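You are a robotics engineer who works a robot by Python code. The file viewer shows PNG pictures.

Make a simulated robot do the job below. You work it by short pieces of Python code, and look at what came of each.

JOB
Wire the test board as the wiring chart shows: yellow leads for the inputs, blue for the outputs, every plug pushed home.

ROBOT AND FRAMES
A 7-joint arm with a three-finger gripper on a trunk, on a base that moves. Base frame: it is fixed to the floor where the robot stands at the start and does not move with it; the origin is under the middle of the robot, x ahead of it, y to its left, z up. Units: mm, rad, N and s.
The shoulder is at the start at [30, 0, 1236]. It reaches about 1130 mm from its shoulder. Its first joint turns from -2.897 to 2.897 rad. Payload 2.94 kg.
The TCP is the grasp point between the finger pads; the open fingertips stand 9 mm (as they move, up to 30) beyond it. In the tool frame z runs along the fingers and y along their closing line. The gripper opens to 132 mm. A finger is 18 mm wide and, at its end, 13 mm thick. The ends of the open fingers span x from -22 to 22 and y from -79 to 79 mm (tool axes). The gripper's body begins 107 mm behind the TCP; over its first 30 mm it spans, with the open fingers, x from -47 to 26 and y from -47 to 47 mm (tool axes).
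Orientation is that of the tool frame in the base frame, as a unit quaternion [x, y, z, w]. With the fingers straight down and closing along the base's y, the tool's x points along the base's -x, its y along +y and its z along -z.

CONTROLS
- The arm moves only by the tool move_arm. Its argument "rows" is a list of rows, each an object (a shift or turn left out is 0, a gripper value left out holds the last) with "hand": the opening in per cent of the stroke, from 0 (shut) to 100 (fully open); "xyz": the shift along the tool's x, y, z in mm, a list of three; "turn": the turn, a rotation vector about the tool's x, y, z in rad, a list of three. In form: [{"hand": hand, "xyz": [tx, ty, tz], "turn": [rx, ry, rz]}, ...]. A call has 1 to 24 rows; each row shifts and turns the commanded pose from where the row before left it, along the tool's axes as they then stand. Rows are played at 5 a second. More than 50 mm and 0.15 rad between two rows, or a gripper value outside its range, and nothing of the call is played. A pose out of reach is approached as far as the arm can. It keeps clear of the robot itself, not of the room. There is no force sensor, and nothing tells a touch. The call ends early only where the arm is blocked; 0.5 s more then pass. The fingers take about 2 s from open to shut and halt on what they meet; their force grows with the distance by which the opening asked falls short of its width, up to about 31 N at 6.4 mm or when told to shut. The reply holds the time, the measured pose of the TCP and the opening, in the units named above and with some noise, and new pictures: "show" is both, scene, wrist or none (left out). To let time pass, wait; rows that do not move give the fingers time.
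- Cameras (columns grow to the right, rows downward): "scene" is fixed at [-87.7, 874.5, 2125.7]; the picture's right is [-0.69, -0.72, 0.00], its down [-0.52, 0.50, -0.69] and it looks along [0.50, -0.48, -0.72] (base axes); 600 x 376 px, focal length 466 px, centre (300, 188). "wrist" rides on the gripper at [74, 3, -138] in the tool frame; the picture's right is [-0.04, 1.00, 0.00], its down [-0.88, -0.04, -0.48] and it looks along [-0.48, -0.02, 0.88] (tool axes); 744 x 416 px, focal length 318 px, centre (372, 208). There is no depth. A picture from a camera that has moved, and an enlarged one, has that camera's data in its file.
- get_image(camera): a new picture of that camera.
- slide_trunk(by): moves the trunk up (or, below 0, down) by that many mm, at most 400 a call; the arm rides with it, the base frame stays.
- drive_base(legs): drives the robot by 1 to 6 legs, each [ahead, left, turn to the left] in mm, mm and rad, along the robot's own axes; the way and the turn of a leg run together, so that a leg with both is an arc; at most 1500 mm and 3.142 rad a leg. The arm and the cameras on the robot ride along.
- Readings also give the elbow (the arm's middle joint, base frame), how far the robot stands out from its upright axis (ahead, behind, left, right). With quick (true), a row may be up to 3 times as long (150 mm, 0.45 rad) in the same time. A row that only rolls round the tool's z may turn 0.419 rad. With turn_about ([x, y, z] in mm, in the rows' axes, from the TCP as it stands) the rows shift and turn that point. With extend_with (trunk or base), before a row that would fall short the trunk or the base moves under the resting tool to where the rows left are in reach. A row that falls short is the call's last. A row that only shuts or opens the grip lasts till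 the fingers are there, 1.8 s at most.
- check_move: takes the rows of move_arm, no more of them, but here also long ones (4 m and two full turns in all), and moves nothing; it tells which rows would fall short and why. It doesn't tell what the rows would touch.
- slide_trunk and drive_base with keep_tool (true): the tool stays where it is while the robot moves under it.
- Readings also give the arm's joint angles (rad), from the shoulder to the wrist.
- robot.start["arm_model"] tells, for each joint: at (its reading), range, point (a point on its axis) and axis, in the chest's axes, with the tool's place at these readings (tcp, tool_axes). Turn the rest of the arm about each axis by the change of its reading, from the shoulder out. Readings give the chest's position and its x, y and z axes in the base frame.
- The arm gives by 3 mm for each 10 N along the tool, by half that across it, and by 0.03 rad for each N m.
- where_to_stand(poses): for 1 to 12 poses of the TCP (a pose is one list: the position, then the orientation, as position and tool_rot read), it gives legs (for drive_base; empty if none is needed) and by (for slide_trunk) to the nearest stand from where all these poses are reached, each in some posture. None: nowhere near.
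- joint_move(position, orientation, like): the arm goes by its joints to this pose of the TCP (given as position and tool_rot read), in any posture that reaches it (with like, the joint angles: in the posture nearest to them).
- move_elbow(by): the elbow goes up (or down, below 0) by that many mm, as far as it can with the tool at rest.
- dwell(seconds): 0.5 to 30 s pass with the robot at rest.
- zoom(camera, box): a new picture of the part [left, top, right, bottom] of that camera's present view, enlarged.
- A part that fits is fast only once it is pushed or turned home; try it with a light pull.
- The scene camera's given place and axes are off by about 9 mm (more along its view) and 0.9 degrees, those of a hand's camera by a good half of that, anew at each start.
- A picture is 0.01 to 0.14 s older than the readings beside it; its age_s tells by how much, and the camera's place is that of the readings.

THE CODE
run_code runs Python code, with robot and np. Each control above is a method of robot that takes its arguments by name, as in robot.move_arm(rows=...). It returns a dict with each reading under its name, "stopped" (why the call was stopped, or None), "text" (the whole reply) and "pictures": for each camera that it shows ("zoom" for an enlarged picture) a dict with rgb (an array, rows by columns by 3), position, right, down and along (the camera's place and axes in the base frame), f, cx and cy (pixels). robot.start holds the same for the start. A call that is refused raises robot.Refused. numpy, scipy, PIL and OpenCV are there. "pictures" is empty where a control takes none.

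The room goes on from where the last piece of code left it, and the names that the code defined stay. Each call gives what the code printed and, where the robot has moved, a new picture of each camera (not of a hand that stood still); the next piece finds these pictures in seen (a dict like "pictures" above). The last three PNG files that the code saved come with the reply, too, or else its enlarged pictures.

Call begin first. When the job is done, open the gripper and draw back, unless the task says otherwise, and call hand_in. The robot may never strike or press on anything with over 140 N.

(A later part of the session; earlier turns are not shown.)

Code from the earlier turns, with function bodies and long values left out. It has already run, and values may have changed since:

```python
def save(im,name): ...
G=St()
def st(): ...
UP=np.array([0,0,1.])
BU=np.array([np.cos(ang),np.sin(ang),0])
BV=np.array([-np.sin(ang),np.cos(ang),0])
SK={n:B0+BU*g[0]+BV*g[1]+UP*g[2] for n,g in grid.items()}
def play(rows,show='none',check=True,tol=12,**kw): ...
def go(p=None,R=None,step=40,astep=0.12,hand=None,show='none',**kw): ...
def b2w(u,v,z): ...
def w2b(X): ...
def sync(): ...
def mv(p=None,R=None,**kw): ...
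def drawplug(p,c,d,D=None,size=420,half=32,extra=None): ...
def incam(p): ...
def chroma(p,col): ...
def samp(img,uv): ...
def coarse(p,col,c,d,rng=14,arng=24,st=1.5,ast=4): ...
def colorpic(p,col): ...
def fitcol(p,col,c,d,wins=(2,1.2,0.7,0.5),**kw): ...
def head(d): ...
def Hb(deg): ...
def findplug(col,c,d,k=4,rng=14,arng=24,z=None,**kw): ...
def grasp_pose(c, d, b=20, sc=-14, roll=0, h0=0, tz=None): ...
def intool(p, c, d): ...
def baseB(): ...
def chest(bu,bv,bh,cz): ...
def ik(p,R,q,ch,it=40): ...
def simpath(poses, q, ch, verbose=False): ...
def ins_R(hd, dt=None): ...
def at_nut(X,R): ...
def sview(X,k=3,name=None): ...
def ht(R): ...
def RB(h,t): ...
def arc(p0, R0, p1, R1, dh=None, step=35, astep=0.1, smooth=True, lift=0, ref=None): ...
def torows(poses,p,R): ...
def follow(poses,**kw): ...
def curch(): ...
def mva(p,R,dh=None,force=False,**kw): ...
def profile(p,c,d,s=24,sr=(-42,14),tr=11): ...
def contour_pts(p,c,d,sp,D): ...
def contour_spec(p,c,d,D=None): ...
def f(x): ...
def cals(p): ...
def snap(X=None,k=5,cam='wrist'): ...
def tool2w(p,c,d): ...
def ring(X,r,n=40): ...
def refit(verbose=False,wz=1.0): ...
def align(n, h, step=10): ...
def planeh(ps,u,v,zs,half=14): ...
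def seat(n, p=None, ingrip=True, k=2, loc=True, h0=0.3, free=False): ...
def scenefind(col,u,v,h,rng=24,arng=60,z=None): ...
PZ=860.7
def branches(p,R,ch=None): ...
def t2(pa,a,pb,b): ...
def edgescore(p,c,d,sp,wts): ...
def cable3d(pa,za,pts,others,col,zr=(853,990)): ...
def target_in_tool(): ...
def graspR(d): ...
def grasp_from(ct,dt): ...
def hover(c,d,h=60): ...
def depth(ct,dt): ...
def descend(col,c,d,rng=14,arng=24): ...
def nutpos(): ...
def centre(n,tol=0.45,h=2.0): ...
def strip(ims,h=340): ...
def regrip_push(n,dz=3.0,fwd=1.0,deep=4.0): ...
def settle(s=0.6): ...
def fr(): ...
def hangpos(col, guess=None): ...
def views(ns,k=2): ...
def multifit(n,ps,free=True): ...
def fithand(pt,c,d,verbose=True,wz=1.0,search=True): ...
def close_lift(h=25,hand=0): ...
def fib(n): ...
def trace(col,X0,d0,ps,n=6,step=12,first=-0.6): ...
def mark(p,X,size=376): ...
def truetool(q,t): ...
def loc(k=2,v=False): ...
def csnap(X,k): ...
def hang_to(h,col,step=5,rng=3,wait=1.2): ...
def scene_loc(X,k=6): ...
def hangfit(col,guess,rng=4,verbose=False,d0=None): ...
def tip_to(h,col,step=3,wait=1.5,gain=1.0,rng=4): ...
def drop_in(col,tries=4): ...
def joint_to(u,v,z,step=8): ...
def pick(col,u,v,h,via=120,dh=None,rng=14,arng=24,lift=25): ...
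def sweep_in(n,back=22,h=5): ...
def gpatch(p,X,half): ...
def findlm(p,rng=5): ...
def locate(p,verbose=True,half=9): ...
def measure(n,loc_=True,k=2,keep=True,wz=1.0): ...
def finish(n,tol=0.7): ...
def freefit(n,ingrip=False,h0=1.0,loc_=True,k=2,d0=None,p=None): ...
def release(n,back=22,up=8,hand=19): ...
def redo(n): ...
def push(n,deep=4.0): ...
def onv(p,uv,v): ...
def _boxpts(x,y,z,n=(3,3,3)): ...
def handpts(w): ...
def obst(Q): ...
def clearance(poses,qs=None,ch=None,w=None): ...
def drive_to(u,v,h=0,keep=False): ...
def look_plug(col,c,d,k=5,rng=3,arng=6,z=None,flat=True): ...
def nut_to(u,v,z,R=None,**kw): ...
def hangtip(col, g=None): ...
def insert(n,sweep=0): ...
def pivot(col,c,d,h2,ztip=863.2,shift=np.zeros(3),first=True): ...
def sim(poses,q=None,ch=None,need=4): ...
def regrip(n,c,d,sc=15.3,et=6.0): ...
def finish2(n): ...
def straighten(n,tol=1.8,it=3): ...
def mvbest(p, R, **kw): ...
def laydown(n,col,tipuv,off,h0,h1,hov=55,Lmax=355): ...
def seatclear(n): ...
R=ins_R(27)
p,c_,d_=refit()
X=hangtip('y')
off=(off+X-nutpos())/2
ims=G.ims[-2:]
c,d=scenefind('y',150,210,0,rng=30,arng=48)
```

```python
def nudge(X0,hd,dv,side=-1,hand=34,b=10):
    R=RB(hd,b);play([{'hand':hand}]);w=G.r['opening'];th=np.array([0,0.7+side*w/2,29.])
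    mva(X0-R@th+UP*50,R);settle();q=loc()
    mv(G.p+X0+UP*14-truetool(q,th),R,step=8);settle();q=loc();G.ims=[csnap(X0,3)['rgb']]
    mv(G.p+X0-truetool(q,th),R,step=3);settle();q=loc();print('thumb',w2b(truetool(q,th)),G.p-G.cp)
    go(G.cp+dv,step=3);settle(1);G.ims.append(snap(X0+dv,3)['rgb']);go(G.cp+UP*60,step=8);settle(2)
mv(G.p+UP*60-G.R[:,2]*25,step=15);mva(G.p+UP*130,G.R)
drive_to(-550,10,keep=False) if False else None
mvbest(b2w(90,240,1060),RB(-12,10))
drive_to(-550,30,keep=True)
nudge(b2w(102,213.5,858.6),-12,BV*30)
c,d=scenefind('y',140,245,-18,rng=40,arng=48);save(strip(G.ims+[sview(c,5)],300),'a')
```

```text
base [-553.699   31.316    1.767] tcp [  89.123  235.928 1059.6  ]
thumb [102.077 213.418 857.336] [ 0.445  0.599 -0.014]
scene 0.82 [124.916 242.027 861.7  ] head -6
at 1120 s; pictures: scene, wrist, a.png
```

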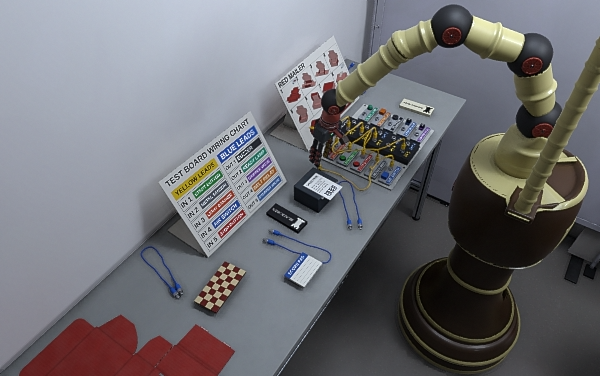

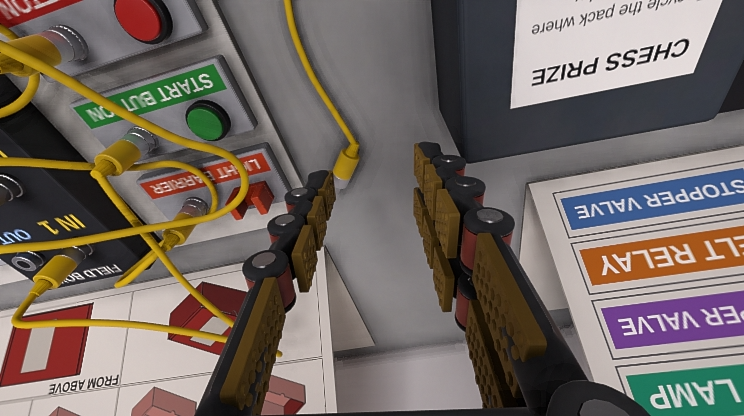

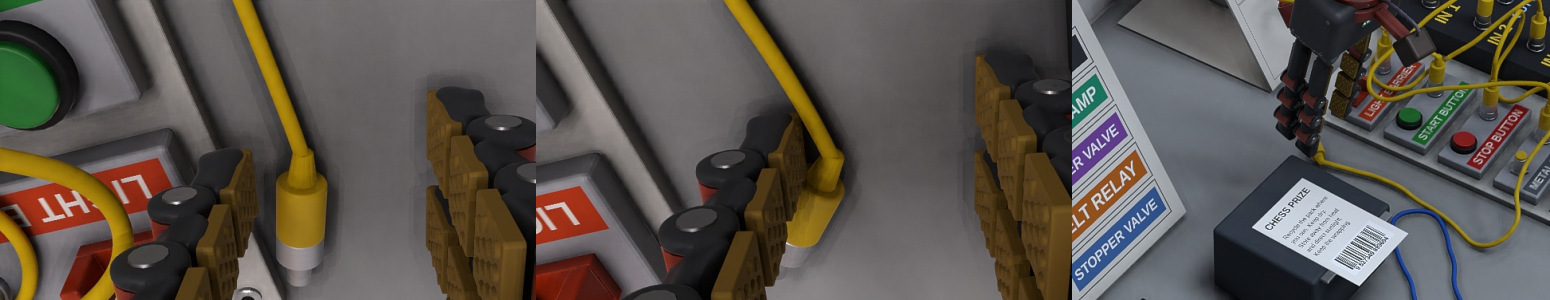

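```python
import inspect
print(st())
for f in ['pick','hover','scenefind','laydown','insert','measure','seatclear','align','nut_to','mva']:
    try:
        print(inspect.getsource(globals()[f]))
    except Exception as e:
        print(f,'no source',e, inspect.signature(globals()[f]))
```

```text
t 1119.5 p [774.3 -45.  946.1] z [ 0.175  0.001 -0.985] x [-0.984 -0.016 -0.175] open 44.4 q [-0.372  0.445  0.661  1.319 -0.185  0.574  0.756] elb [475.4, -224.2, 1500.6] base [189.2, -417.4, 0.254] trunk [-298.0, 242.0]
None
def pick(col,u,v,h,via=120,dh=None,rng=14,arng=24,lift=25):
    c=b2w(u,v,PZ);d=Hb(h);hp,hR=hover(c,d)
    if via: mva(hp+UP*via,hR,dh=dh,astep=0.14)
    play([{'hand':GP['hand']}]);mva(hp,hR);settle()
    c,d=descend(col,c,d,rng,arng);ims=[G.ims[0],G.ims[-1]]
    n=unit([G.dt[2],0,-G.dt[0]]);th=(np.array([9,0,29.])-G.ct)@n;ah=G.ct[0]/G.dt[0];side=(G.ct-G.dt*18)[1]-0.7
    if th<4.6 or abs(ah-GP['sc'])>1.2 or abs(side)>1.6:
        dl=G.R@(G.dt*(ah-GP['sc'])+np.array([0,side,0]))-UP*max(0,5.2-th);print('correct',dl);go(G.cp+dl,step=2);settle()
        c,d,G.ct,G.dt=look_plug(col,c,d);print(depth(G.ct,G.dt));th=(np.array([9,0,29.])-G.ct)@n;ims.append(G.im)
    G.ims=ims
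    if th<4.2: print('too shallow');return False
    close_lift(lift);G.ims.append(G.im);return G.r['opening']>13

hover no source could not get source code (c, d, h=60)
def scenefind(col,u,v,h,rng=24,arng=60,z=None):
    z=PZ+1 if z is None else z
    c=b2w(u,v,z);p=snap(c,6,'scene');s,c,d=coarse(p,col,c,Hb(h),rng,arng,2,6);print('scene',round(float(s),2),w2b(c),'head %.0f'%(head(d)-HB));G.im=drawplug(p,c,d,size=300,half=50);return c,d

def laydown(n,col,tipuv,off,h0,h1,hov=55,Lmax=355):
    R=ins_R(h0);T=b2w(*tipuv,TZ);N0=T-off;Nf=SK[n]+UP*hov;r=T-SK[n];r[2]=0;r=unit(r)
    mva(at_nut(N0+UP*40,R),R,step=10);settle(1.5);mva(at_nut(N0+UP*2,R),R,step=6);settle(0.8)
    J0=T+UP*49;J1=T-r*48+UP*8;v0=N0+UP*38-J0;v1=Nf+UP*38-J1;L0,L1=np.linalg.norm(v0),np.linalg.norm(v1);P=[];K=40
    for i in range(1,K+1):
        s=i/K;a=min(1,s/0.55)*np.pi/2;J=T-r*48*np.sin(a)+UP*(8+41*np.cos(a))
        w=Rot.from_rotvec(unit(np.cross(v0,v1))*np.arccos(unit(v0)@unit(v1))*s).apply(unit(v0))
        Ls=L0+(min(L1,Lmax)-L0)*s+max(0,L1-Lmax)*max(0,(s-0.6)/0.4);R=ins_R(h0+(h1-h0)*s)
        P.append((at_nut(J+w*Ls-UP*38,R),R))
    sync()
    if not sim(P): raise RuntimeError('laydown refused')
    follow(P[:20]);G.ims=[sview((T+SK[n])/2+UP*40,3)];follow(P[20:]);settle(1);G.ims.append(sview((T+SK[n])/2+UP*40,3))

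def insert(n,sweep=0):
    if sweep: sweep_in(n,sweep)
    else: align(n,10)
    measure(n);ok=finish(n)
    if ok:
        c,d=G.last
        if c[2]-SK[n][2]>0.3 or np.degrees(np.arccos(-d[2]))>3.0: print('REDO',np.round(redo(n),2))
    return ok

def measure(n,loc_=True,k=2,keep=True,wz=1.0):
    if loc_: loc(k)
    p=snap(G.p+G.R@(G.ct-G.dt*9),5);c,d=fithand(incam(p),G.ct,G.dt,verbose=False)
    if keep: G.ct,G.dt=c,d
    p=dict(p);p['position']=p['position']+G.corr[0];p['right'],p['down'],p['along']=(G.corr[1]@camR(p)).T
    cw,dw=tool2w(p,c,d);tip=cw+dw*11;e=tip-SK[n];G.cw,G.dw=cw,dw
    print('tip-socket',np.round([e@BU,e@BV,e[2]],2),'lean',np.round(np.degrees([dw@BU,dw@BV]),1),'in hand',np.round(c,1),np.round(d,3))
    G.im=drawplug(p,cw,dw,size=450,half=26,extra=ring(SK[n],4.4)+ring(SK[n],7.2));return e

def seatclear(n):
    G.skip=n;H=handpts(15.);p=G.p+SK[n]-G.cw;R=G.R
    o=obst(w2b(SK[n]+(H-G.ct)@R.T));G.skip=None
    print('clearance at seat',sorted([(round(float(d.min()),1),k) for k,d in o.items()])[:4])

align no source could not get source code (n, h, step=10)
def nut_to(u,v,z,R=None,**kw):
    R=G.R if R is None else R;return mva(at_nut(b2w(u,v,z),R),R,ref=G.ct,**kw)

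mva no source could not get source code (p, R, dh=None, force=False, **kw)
at 1120 s; pictures: none, as the robot has not moved
```

```python
mva(G.p+UP*100,G.R);settle()
c,d=scenefind('y',132,235,-25,rng=30,arng=60)
ims=[G.im,sview(b2w(60,200,PZ),3)]
save(strip(ims,400),'a')
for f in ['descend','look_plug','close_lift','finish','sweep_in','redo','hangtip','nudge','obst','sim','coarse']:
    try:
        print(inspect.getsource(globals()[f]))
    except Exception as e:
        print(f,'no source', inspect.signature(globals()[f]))
```

```text
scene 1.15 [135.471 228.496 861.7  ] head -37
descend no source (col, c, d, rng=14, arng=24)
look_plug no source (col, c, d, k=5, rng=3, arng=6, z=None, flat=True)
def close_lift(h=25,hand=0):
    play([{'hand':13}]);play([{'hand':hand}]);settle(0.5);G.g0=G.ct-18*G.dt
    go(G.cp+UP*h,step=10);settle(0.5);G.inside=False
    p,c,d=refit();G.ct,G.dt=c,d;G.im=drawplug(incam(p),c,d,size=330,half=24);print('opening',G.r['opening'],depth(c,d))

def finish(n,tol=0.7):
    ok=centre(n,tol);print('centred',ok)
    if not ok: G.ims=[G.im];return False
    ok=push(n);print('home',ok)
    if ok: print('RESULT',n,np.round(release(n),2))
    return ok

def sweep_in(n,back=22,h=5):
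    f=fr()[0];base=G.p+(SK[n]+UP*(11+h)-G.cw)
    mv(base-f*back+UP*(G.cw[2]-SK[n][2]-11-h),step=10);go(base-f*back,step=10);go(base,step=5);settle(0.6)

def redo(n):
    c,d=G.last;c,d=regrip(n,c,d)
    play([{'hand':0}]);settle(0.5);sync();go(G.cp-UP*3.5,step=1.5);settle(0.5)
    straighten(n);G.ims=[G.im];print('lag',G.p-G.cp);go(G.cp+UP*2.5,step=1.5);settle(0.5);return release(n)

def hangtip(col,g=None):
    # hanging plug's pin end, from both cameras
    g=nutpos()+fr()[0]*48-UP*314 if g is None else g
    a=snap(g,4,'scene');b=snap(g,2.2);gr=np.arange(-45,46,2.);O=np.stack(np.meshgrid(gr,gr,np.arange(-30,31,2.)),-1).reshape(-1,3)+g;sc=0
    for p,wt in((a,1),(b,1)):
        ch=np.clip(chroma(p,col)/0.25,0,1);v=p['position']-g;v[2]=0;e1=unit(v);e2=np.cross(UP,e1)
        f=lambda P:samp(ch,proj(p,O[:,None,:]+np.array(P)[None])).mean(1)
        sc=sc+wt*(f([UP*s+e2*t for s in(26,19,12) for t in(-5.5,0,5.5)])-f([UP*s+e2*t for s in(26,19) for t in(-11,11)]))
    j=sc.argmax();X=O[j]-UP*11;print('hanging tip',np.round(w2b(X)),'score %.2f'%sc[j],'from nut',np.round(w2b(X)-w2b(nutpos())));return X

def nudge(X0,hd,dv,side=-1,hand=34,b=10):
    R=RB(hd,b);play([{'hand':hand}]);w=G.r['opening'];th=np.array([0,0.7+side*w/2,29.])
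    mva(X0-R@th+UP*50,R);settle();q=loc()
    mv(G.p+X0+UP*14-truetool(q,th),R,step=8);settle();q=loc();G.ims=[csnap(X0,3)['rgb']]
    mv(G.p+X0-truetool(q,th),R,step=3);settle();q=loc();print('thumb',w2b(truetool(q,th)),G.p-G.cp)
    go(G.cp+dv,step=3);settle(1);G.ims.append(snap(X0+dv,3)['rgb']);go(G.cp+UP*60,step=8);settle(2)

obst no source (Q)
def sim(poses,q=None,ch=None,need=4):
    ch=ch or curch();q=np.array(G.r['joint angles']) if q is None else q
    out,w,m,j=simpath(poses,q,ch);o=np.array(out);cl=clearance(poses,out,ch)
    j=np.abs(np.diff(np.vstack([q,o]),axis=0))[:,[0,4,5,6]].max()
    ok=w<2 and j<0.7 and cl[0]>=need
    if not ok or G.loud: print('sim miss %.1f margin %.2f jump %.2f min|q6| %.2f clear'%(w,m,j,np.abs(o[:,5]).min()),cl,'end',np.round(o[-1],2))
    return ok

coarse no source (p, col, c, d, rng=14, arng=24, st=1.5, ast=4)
at 1121 s; pictures: scene, wrist, a.png
```

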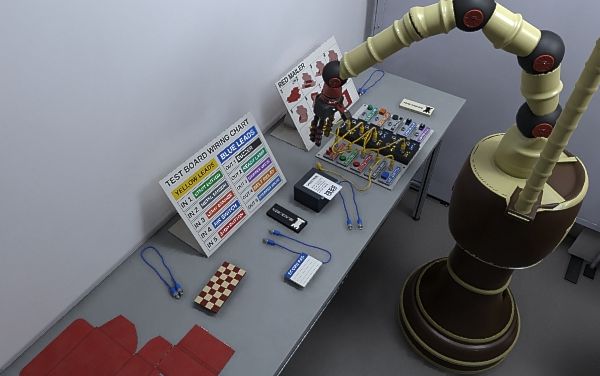

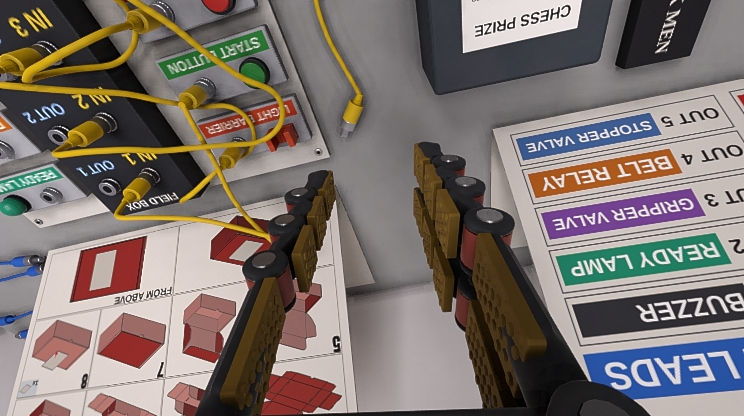

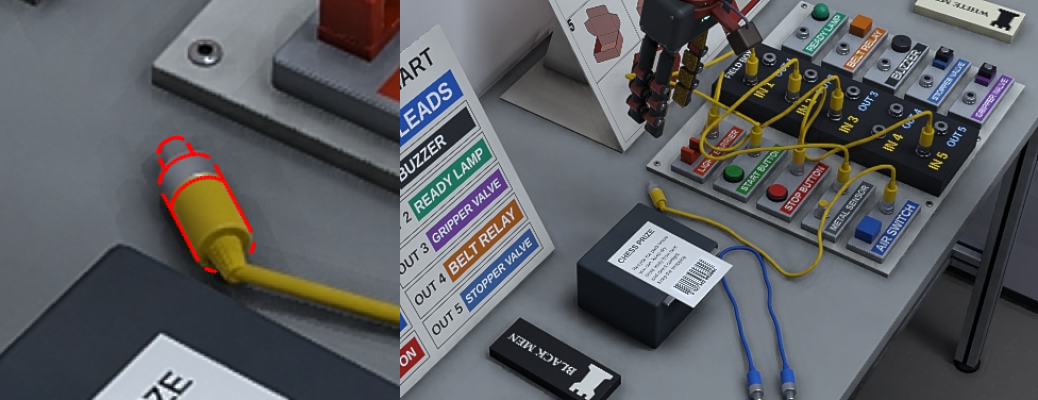

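```python
ok=pick('y',135.5,228.5,-37,via=0,rng=14,arng=30);print(ok)
save(strip(G.ims,330),'a')
```

```text
score 1.14 nut [134.8 229.3 858.1] head -38.7 pitch -0.4
score 1.12 nut [134.9 228.5 858.7] head -38.7 pitch -0.1
score 1.11 nut [135.  228.8 858.3] head -38.6 pitch -0.1
last step [ 1.413 -0.575 -3.729]
meas-cmd [-0.013  0.175  0.229] rot [ 0.59 -2.19  4.56]
score 1.11 nut [134.6 227.5 859.5] head -38.7 pitch 0.1
depth past axis: outer finger 10.0 thumb 5.6 third 1.2; nut ahead of centre 15.8 side 0.02
correct [ 1.174 -0.54   0.008]
score 1.10 nut [135.5 228.5 859.1] head -38.7 pitch -0.0
depth past axis: outer finger 10.4 thumb 6.0 third 1.6; nut ahead of centre 15.4
inliers [(55, 113)]
in hand [-14.582   0.537  31.013] [-0.942 -0.002  0.335] moved [-0.069 -0.215 -0.126]
opening 15.0 depth past axis: outer finger 10.3 thumb 6.0 third 1.6; nut ahead of centre 15.5
True
at 1134 s; pictures: scene, wrist, a.png
```

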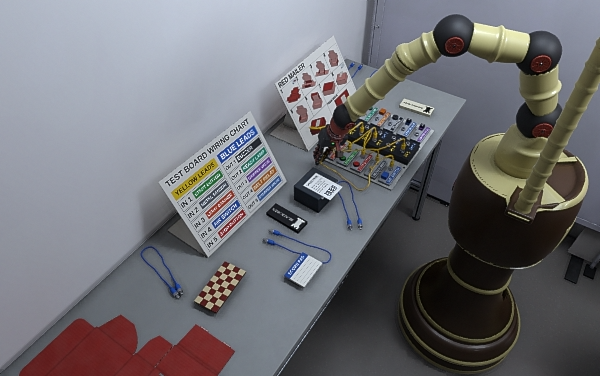

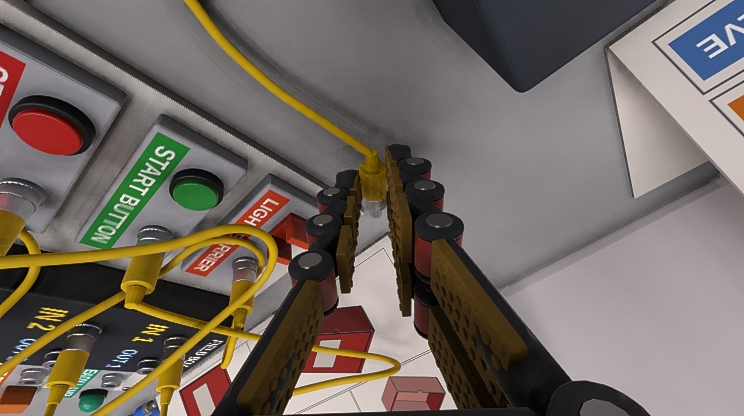

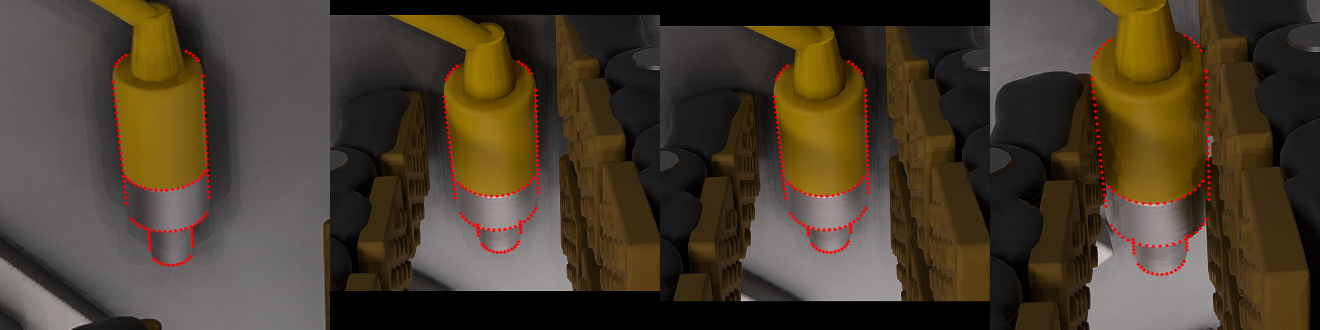

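```python
G.loud=True
nut_to(100,228,960,step=8);nut_to(20,215,1060,step=10);settle(1)
ims=[sview(b2w(-40,150,930),3)]
print(w2b(nutpos()),baseB())
save(strip(ims,500),'a')
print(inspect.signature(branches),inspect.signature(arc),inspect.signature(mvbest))
```

```text
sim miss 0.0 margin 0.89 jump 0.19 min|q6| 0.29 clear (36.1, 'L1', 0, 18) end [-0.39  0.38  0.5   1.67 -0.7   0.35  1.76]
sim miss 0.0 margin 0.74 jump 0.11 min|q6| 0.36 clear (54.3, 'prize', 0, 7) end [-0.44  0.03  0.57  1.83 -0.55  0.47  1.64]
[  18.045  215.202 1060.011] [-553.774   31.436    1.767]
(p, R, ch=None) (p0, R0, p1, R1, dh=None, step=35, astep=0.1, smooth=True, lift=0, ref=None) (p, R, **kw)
at 1141 s; pictures: scene, wrist, a.png
```

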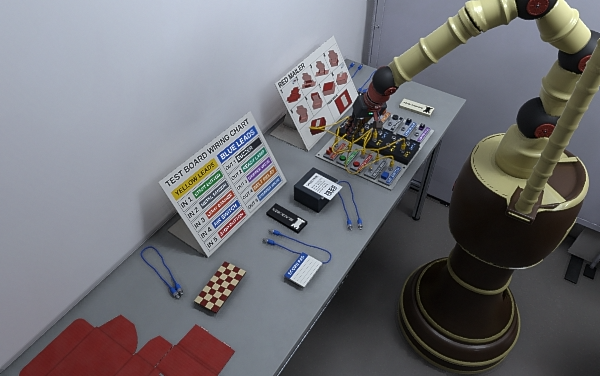

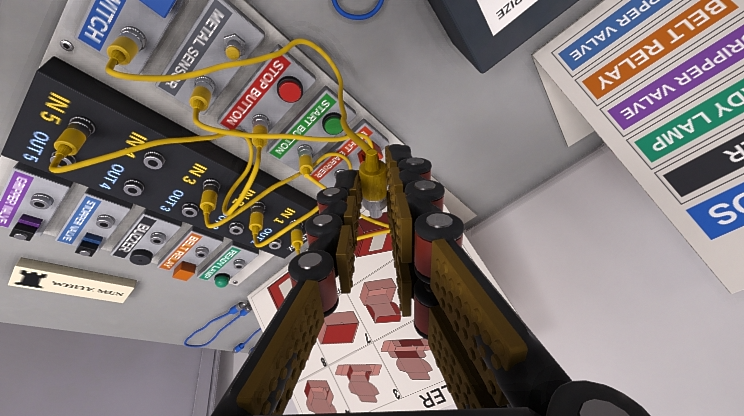

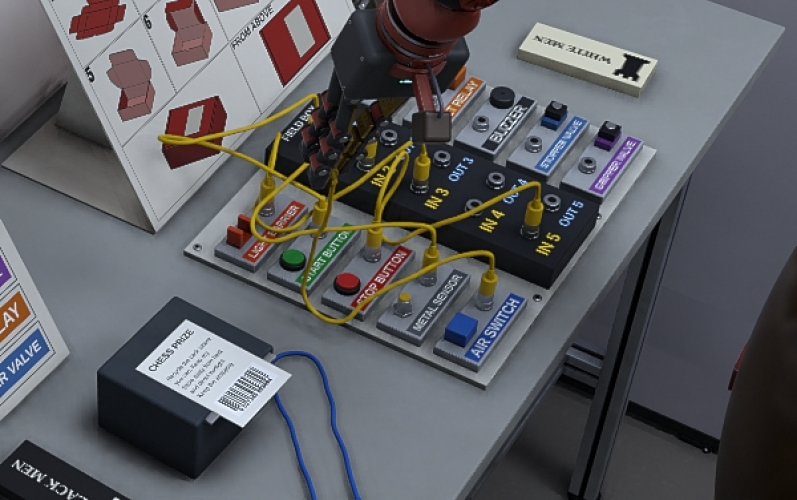

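```python
R=ins_R(85)
try:
    nut_to(-50,90,1100,RB(20,40),step=12)
    nut_to(-60,0,1070,R,step=12);settle(1.5)
except Exception as e: print('ERR',e)
print(w2b(nutpos()),st())
save(strip([sview(b2w(-40,60,950),3)],500),'a')
```

```text
sim miss 0.0 margin 0.33 jump 0.12 min|q6| 0.02 clear (141.0, 'prize', 0, 7) end [ 0.09 -0.43  0.74  2.24 -1.35 -0.27  1.02]
sim miss 210.2 margin 0.01 jump 0.89 min|q6| 0.10 clear (134.0, 'IN3', 33, 5) end [ 0.65  0.52  0.4   1.76 -2.19 -1.49  2.99]
ERR my model refuses this way
t 1145.3 p [ 642.1 -265.  1114.9] z [ 0.546  0.343 -0.765] x [-0.644 -0.412 -0.644] open 15.0 q [ 0.072 -0.295  0.546  2.353 -1.093 -0.274  0.773] elb [252.6, -403.4, 1655.3] base [189.2, -417.4, 0.254] trunk [-298.0, 242.0]
[ -49.214   90.744 1100.581] None
at 1145 s; pictures: scene, wrist, a.png
```

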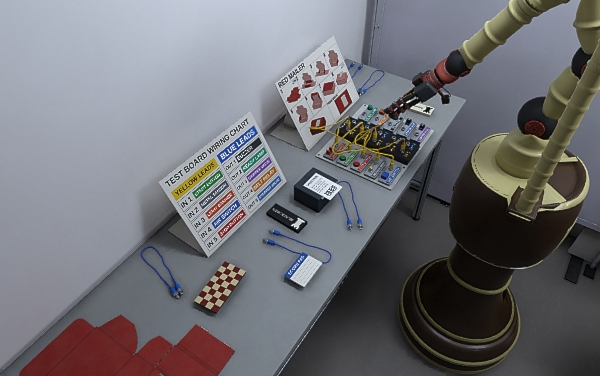

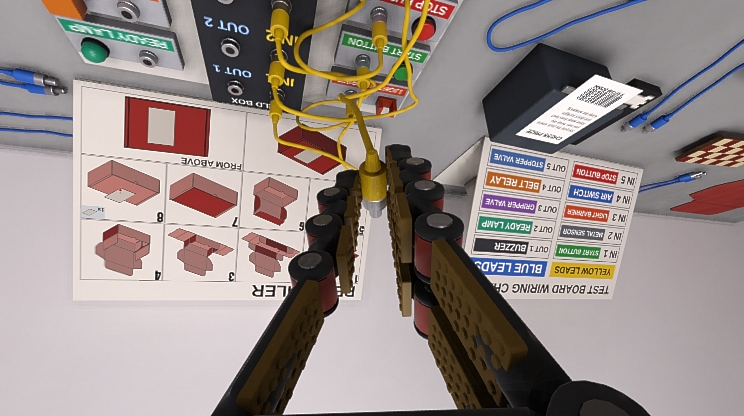

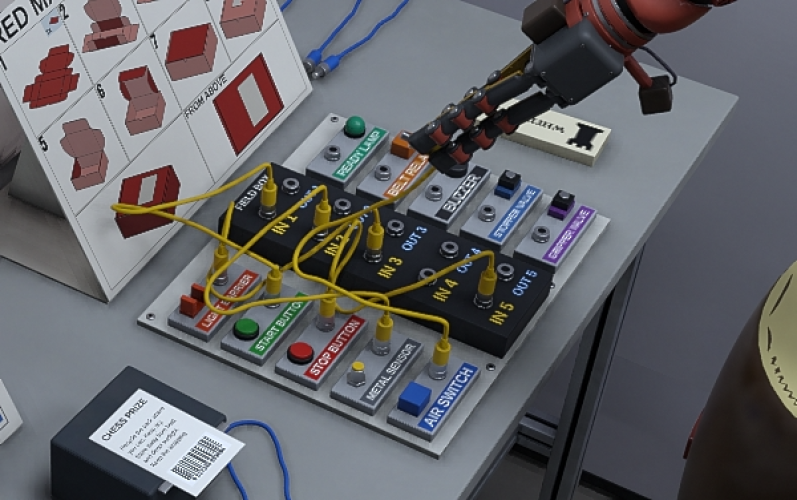

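```python
R=ins_R(85);p=at_nut(b2w(-60,0,1070),R)
print(branches(p,R))
print(branches(at_nut(SK['IN4'],R),R))
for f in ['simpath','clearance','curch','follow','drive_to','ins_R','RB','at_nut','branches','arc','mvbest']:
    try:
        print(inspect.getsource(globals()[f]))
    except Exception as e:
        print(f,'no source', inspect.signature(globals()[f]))
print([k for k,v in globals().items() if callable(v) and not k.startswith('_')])
print(robot.start['arm_model'])
```

```text
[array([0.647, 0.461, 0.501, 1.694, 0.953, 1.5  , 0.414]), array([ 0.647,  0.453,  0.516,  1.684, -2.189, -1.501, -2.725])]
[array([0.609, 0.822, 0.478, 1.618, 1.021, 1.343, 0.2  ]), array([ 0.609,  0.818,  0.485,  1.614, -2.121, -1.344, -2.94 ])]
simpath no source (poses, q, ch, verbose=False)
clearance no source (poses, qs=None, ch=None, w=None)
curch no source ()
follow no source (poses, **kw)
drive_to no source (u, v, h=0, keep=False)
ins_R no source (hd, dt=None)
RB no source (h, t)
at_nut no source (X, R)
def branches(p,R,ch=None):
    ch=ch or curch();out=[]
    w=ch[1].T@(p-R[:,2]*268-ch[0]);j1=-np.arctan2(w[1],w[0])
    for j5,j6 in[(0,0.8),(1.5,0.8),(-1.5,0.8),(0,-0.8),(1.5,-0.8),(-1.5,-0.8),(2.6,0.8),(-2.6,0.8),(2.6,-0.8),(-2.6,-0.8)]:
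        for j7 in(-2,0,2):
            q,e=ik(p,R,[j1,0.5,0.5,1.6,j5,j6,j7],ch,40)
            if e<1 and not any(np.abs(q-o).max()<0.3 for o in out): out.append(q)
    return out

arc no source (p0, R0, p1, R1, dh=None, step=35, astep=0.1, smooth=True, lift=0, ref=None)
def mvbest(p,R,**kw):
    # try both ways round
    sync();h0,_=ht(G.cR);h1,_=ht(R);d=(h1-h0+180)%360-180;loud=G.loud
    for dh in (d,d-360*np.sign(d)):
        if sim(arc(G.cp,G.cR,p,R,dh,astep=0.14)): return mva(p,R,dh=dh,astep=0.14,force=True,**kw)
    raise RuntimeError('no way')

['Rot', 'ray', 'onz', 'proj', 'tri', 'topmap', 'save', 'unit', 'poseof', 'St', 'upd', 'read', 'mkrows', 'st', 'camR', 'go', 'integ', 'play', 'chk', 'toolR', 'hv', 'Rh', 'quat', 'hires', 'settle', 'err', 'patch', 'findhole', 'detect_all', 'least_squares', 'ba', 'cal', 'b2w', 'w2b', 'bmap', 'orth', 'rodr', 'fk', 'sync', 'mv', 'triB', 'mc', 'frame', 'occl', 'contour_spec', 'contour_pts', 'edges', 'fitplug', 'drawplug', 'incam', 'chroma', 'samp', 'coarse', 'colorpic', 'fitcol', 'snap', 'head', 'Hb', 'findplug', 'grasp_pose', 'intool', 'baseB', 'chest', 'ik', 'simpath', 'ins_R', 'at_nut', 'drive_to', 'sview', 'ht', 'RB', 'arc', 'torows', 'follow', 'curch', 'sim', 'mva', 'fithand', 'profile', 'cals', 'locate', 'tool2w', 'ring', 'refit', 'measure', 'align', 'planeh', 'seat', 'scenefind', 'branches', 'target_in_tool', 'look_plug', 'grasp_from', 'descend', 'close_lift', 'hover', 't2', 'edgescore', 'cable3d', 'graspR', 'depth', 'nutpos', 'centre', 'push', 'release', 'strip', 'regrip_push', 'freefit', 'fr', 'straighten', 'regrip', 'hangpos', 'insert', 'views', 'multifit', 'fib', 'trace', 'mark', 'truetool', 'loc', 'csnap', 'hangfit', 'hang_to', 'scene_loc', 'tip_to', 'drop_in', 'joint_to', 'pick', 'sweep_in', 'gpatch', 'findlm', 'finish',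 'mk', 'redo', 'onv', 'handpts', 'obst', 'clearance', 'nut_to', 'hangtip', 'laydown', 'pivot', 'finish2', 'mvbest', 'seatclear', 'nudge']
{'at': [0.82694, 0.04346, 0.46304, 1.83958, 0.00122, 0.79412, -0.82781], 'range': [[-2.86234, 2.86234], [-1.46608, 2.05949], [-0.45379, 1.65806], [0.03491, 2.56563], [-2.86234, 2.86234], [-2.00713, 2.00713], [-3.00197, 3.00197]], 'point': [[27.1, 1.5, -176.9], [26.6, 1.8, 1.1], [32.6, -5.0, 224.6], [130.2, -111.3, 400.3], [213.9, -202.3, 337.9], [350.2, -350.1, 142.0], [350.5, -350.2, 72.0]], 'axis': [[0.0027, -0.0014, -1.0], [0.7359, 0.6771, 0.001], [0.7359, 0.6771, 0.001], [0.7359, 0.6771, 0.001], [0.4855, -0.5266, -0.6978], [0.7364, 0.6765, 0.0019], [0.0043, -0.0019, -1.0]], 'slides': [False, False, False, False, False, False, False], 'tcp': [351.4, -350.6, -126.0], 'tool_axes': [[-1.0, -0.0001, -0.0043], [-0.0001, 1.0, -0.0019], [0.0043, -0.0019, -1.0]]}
at 1145 s; pictures: none, as the robot has not moved
```

```python
sync()
def path(stages,step=12,astep=0.1):
    P=[];p0,R0=G.cp,G.cR
    for (X,R) in stages:
        p1=at_nut(b2w(*X),R);P+=arc(p0,R0,p1,R,step=step,astep=astep,ref=G.ct);p0,R0=p1,R
    return P
for hd in (-10,0,10,20):
  for t in (5,15):
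    P=path([((-50,90,1100),RB(hd,t)),((-50,60,1100),RB(85,15)),((-60,0,1070),ins_R(85))]);print(hd,t,len(P),sim(P))
```

```text
sim miss 208.4 margin 0.01 jump 0.93 min|q6| 0.11 clear (134.0, 'IN3', 74, 5) end [ 0.65  0.52  0.4   1.76 -2.19 -1.49  2.99]
-10 5 76 False
sim miss 208.4 margin 0.01 jump 1.16 min|q6| 0.07 clear (134.0, 'IN3', 72, 5) end [ 0.65  0.52  0.4   1.76 -2.19 -1.49  2.99]
-10 15 74 False
sim miss 208.4 margin 0.01 jump 0.91 min|q6| 0.16 clear (134.0, 'IN3', 70, 5) end [ 0.65  0.52  0.4   1.76 -2.19 -1.49  2.99]
0 5 72 False
sim miss 208.4 margin 0.01 jump 1.04 min|q6| 0.13 clear (134.0, 'IN3', 68, 5) end [ 0.65  0.52  0.4   1.76 -2.19 -1.49  2.99]
0 15 70 False
sim miss 208.4 margin 0.01 jump 0.75 min|q6| 0.18 clear (134.0, 'IN3', 67, 5) end [ 0.65  0.52  0.4   1.76 -2.19 -1.49  2.99]
10 5 69 False
sim miss 208.4 margin 0.01 jump 0.75 min|q6| 0.17 clear (134.0, 'IN3', 65, 5) end [ 0.65  0.52  0.4   1.76 -2.19 -1.49  2.99]
10 15 67 False
sim miss 208.4 margin 0.01 jump 0.60 min|q6| 0.21 clear (134.0, 'IN3', 65, 5) end [ 0.65  0.52  0.4   1.76 -2.19 -1.49  2.99]
20 5 67 False
sim miss 208.4 margin 0.01 jump 0.63 min|q6| 0.22 clear (134.0, 'IN3', 63, 5) end [ 0.65  0.52  0.4   1.76 -2.19 -1.49  2.99]
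20 15 65 False
at 1145 s; pictures: none, as the robot has not moved
```

```python
for hd in (-20,-30,-40):
  for t in (15,22):
    P=path([((-30,130,1100),RB(hd,t)),((-40,110,1100),RB(0,3)),((-50,60,1100),RB(85,10)),((-60,0,1070),ins_R(85))]);print(hd,t,len(P),sim(P))
P=path([((-30,130,1100),RB(-30,22))]);out,w,m,j=simpath(P,np.array(G.r['joint angles']),curch());print(np.round(out,2))
```

```text
sim miss 0.2 margin 0.13 jump 0.81 min|q6| 0.02 clear (134.0, 'IN3', 78, 5) end [0.65 0.46 0.51 1.69 0.95 1.5  0.42]
-20 15 80 False
sim miss 0.0 margin 0.29 jump 0.33 min|q6| 0.03 clear (134.0, 'IN3', 78, 5) end [0.65 0.46 0.51 1.69 0.95 1.5  0.42]
-20 22 80 True
sim miss 0.1 margin 0.24 jump 0.62 min|q6| 0.02 clear (134.0, 'IN3', 82, 5) end [0.65 0.46 0.51 1.69 0.95 1.5  0.42]
-30 15 84 True
sim miss 0.0 margin 0.32 jump 0.22 min|q6| 0.05 clear (134.0, 'IN3', 81, 5) end [0.65 0.46 0.51 1.69 0.95 1.5  0.42]
-30 22 83 True
sim miss 0.0 margin 0.30 jump 0.33 min|q6| 0.01 clear (134.0, 'IN3', 86, 5) end [0.65 0.46 0.51 1.69 0.95 1.5  0.42]
-40 15 88 True
sim miss 0.0 margin 0.31 jump 0.20 min|q6| 0.04 clear (134.0, 'IN3', 85, 5) end [0.65 0.46 0.51 1.69 0.95 1.5  0.42]
-40 22 87 True
[[ 0.06 -0.41  0.71  2.25 -1.26 -0.23  0.97]
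 [ 0.   -0.42  0.71  2.24 -1.23 -0.16  1.04]
 [-0.07 -0.4   0.69  2.23 -1.18 -0.05  1.12]
 [-0.14 -0.36  0.64  2.23 -1.12  0.05  1.18]
 [-0.2  -0.36  0.67  2.18 -0.91  0.16  1.09]
 [-0.25 -0.35  0.68  2.13 -0.83  0.25  1.13]
 [-0.29 -0.32  0.68  2.08 -0.77  0.34  1.18]
 [-0.32 -0.28  0.66  2.04 -0.71  0.42  1.23]
 [-0.34 -0.24  0.65  2.   -0.65  0.49  1.27]
 [-0.35 -0.2   0.63  1.96 -0.59  0.55  1.31]
 [-0.36 -0.18  0.62  1.93 -0.56  0.59  1.33]
 [-0.36 -0.17  0.62  1.92 -0.55  0.6   1.34]]
at 1145 s; pictures: none, as the robot has not moved
```

```python
nut_to(-30,130,1100,RB(-30,22),step=12);settle(0.5);st()
assert G.r['joint angles'][5]>0.2
nut_to(-40,110,1100,RB(0,3),step=12);nut_to(-50,60,1100,RB(85,10),step=12);st()
nut_to(-60,0,1070,ins_R(85),step=12);settle(1.5);st()
save(strip([sview(b2w(-40,60,950),3)],500),'a')
```

```text
sim miss 0.0 margin 0.32 jump 0.21 min|q6| 0.05 clear (157.3, 'IN5', 0, 2) end [-0.36 -0.17  0.62  1.92 -0.55  0.6   1.34]
t 1148.6 p [ 653.2 -199.3 1120.2] z [ 0.36  -0.113 -0.926] x [-0.886  0.268 -0.377] open 15.0 q [-0.365 -0.223  0.696  1.888 -0.546  0.607  1.339] elb [294.2, -359.7, 1635.4] base [189.2, -417.4, 0.254] trunk [-298.0, 242.0]
sim miss 0.0 margin 0.63 jump 0.23 min|q6| 0.57 clear (169.3, 'METAL', 0, 2) end [-0.13 -0.09  0.57  1.82 -0.01  0.79  0.16]
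sim miss 0.0 margin 0.71 jump 0.13 min|q6| 0.75 clear (163.8, 'IN3', 18, 9) end [ 0.12 -0.06  0.56  1.8   0.24  0.85 -1.73]
t 1155.3 p [ 676.4 -297.5 1128.7] z [-0.024  0.169 -0.985] x [ 0.137 -0.976 -0.171] open 15.0 q [ 0.113 -0.072  0.564  1.805  0.232  0.853 -1.726] elb [345.3, -391.7, 1636.7] base [189.2, -417.4, 0.254] trunk [-298.0, 242.0]
sim miss 835.2 margin 0.01 jump 0.44 min|q6| 0.12 clear (134.0, 'IN3', 42, 5) end [ 0.67 -0.18  1.65  0.59  1.06  1.8  -2.99]
Traceback (most recent call last):
  File "code123", line 4, in <module>
    nut_to(-60,0,1070,ins_R(85),step=12);settle(1.5);st()
    ~~~~~~^^^^^^^^^^^^^^^^^^^^^^^^^^^^^^
  File "code91", line 3, in nut_to
    R=G.R if R is None else R;return mva(at_nut(b2w(u,v,z),R),R,ref=G.ct,**kw)
                                     ~~~^^^^^^^^^^^^^^^^^^^^^^^^^^^^^^^^^^^^^^
RuntimeError: my model refuses this way
at 1155 s; pictures: scene, wrist
```

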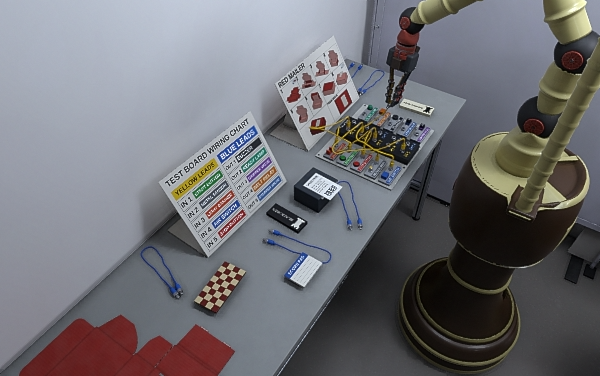

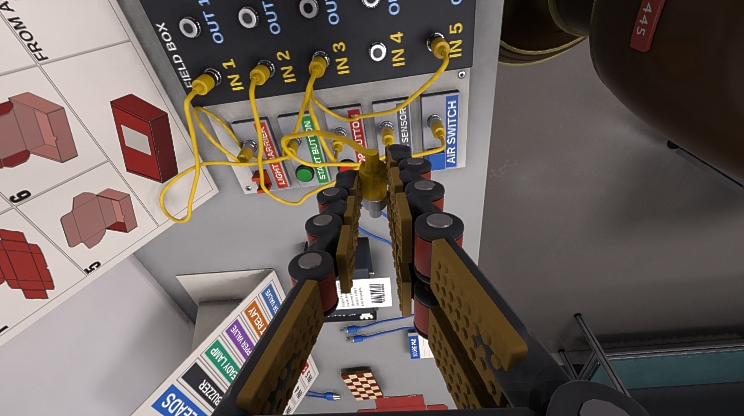

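```python
print(ht(ins_R(85)),ht(G.R))
nut_to(-50,60,1100,RB(0,0),step=12);nut_to(-50,50,1100,RB(-90,-10),step=12);st()
nut_to(-60,0,1070,ins_R(85),step=12);settle(1.5);st()
save(strip([sview(b2w(-40,60,950),3)],500),'a')
```

```text
(np.float64(-94.95612477903971), np.float64(-70.4529782434099)) (np.float64(85.19234003882048), np.float64(9.840663303272384))
sim miss 0.0 margin 0.71 jump 0.13 min|q6| 0.77 clear (164.4, 'IN5', 4, 7) end [-0.03 -0.09  0.57  1.82  0.    0.85  0.05]
sim miss 0.0 margin 0.74 jump 0.09 min|q6| 0.84 clear (166.9, 'IN3', 19, 5) end [ 0.08 -0.05  0.55  1.79  0.23  0.87  1.37]
t 1163.7 p [ 674.4 -277.7 1132. ] z [-0.041  0.168 -0.985] x [-0.217  0.961  0.173] open 15.0 q [ 0.073 -0.037  0.511  1.824  0.232  0.866  1.375] elb [349.8, -387.2, 1640.7] base [189.2, -417.4, 0.254] trunk [-298.0, 242.0]
sim miss 0.0 margin 0.51 jump 0.12 min|q6| 0.87 clear (134.0, 'IN3', 13, 5) end [0.65 0.46 0.51 1.69 0.95 1.5  0.41]
t 1169.1 p [ 678.7 -365.5 1094.5] z [-0.12   0.935 -0.333] x [-0.05   0.33   0.943] open 15.0 q [0.651 0.363 0.661 1.614 0.955 1.506 0.419] elb [491.0, -524.3, 1527.3] base [189.2, -417.4, 0.254] trunk [-298.0, 242.0]
at 1169 s; pictures: scene, wrist, a.png
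```

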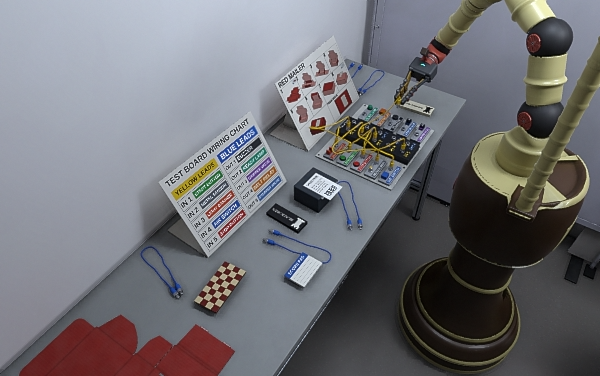

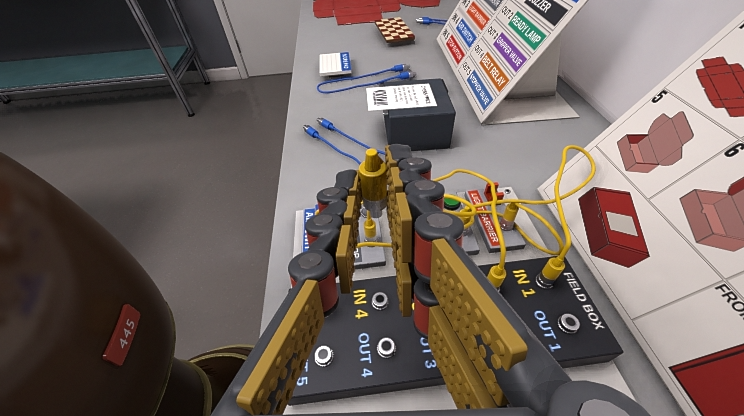

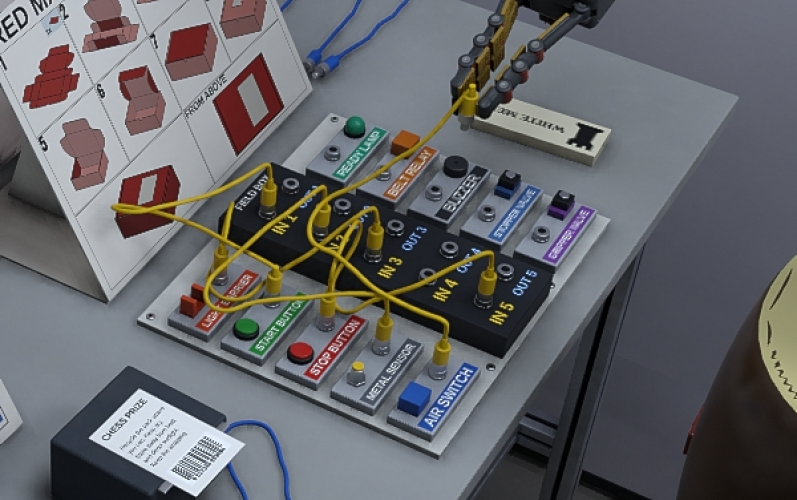

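```python
G.loud=False
nut_to(-60,5,975,step=10);settle(1)
measure('IN4');seatclear('IN4')
save(strip([G.im,sview(SK['IN4']+UP*20,4)],450),'a')
```

```text
tip-socket [  1.45 -14.88  65.81] lean [ 0.7 -0.3] in hand [-14.6   0.6  30.9] [-0.945  0.005  0.328]
clearance at seat [(3.6, 'fieldbox'), (6.8, 'OUT4'), (24.8, 'R4'), (27.3, 'R5')]
at 1173 s; pictures: scene, wrist, a.png
```

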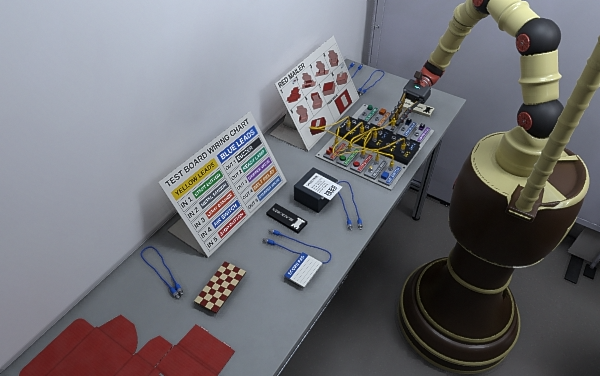

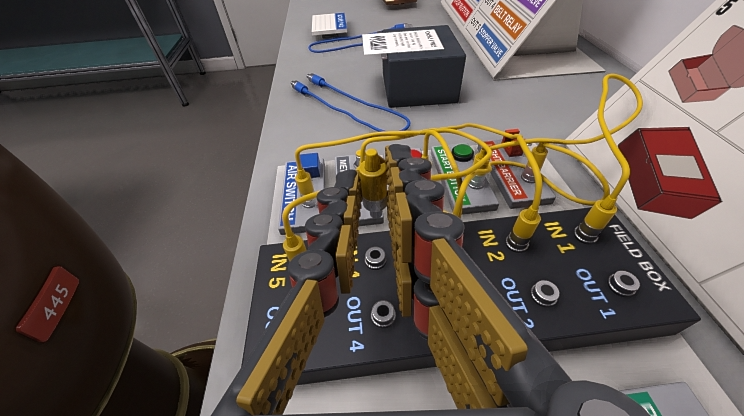

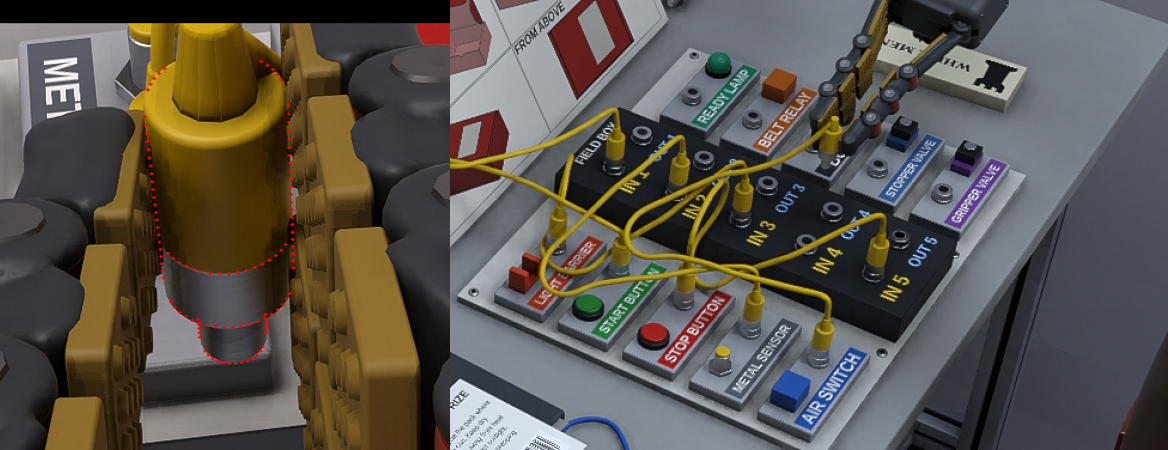

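```python
ok=insert('IN4');print(ok,G.filled)
save(strip(G.ims,400),'a')
```

```text
tip-socket [0.67 0.52 8.07] lean [-0.2  0.3] in hand [-14.6   0.6  30.9] [-0.944  0.005  0.329]
tip-socket [-0.1   0.58  3.02] lean [-0.1  0.1] in hand [-14.6   0.6  31. ] [-0.943  0.002  0.331]
centred True
lag [-1.427 -2.252 -0.184]
tip-socket [-0.12 -0.09 -3.74] lean [0.2 0.5] in hand [-14.5   0.7  31.1] [-0.943  0.006  0.334]
pushed, lag [-0.527 -2.152  3.916] 15.0
IN4 fit 12 gap -0.92 top leans fwd/right [-0.4 -0.1]
pull, lag [-0.327 -0.752 -1.684]
IN4 fit 13 gap -0.21 top leans fwd/right [-0.4 -0.1]
home True
IN4 fit 67 gap 0.98 top leans fwd/right [-3.2 -0.1]
RESULT IN4 [0.98 3.22]
IN4 fit 68 gap 0.99 top leans fwd/right [-3.1 -0.1]
depth past axis: outer finger 10.8 thumb 5.8 third 0.8; nut ahead of centre 14.8 side -1.6
IN4 fit 16 gap -1.82 top leans fwd/right [ 1.7 -0.6]
lag [-1.1 -2.1  1.6]
IN4 fit 67 gap 0.42 top leans fwd/right [-3.3 -0.1]
REDO [0.42 3.27]
True {'STOP', 'LIGHT', 'START', 'IN2', 'AIR', 'METAL', 'IN1', 'IN4', 'IN3', 'IN5'}
at 1199 s; pictures: scene, wrist, a.png
```

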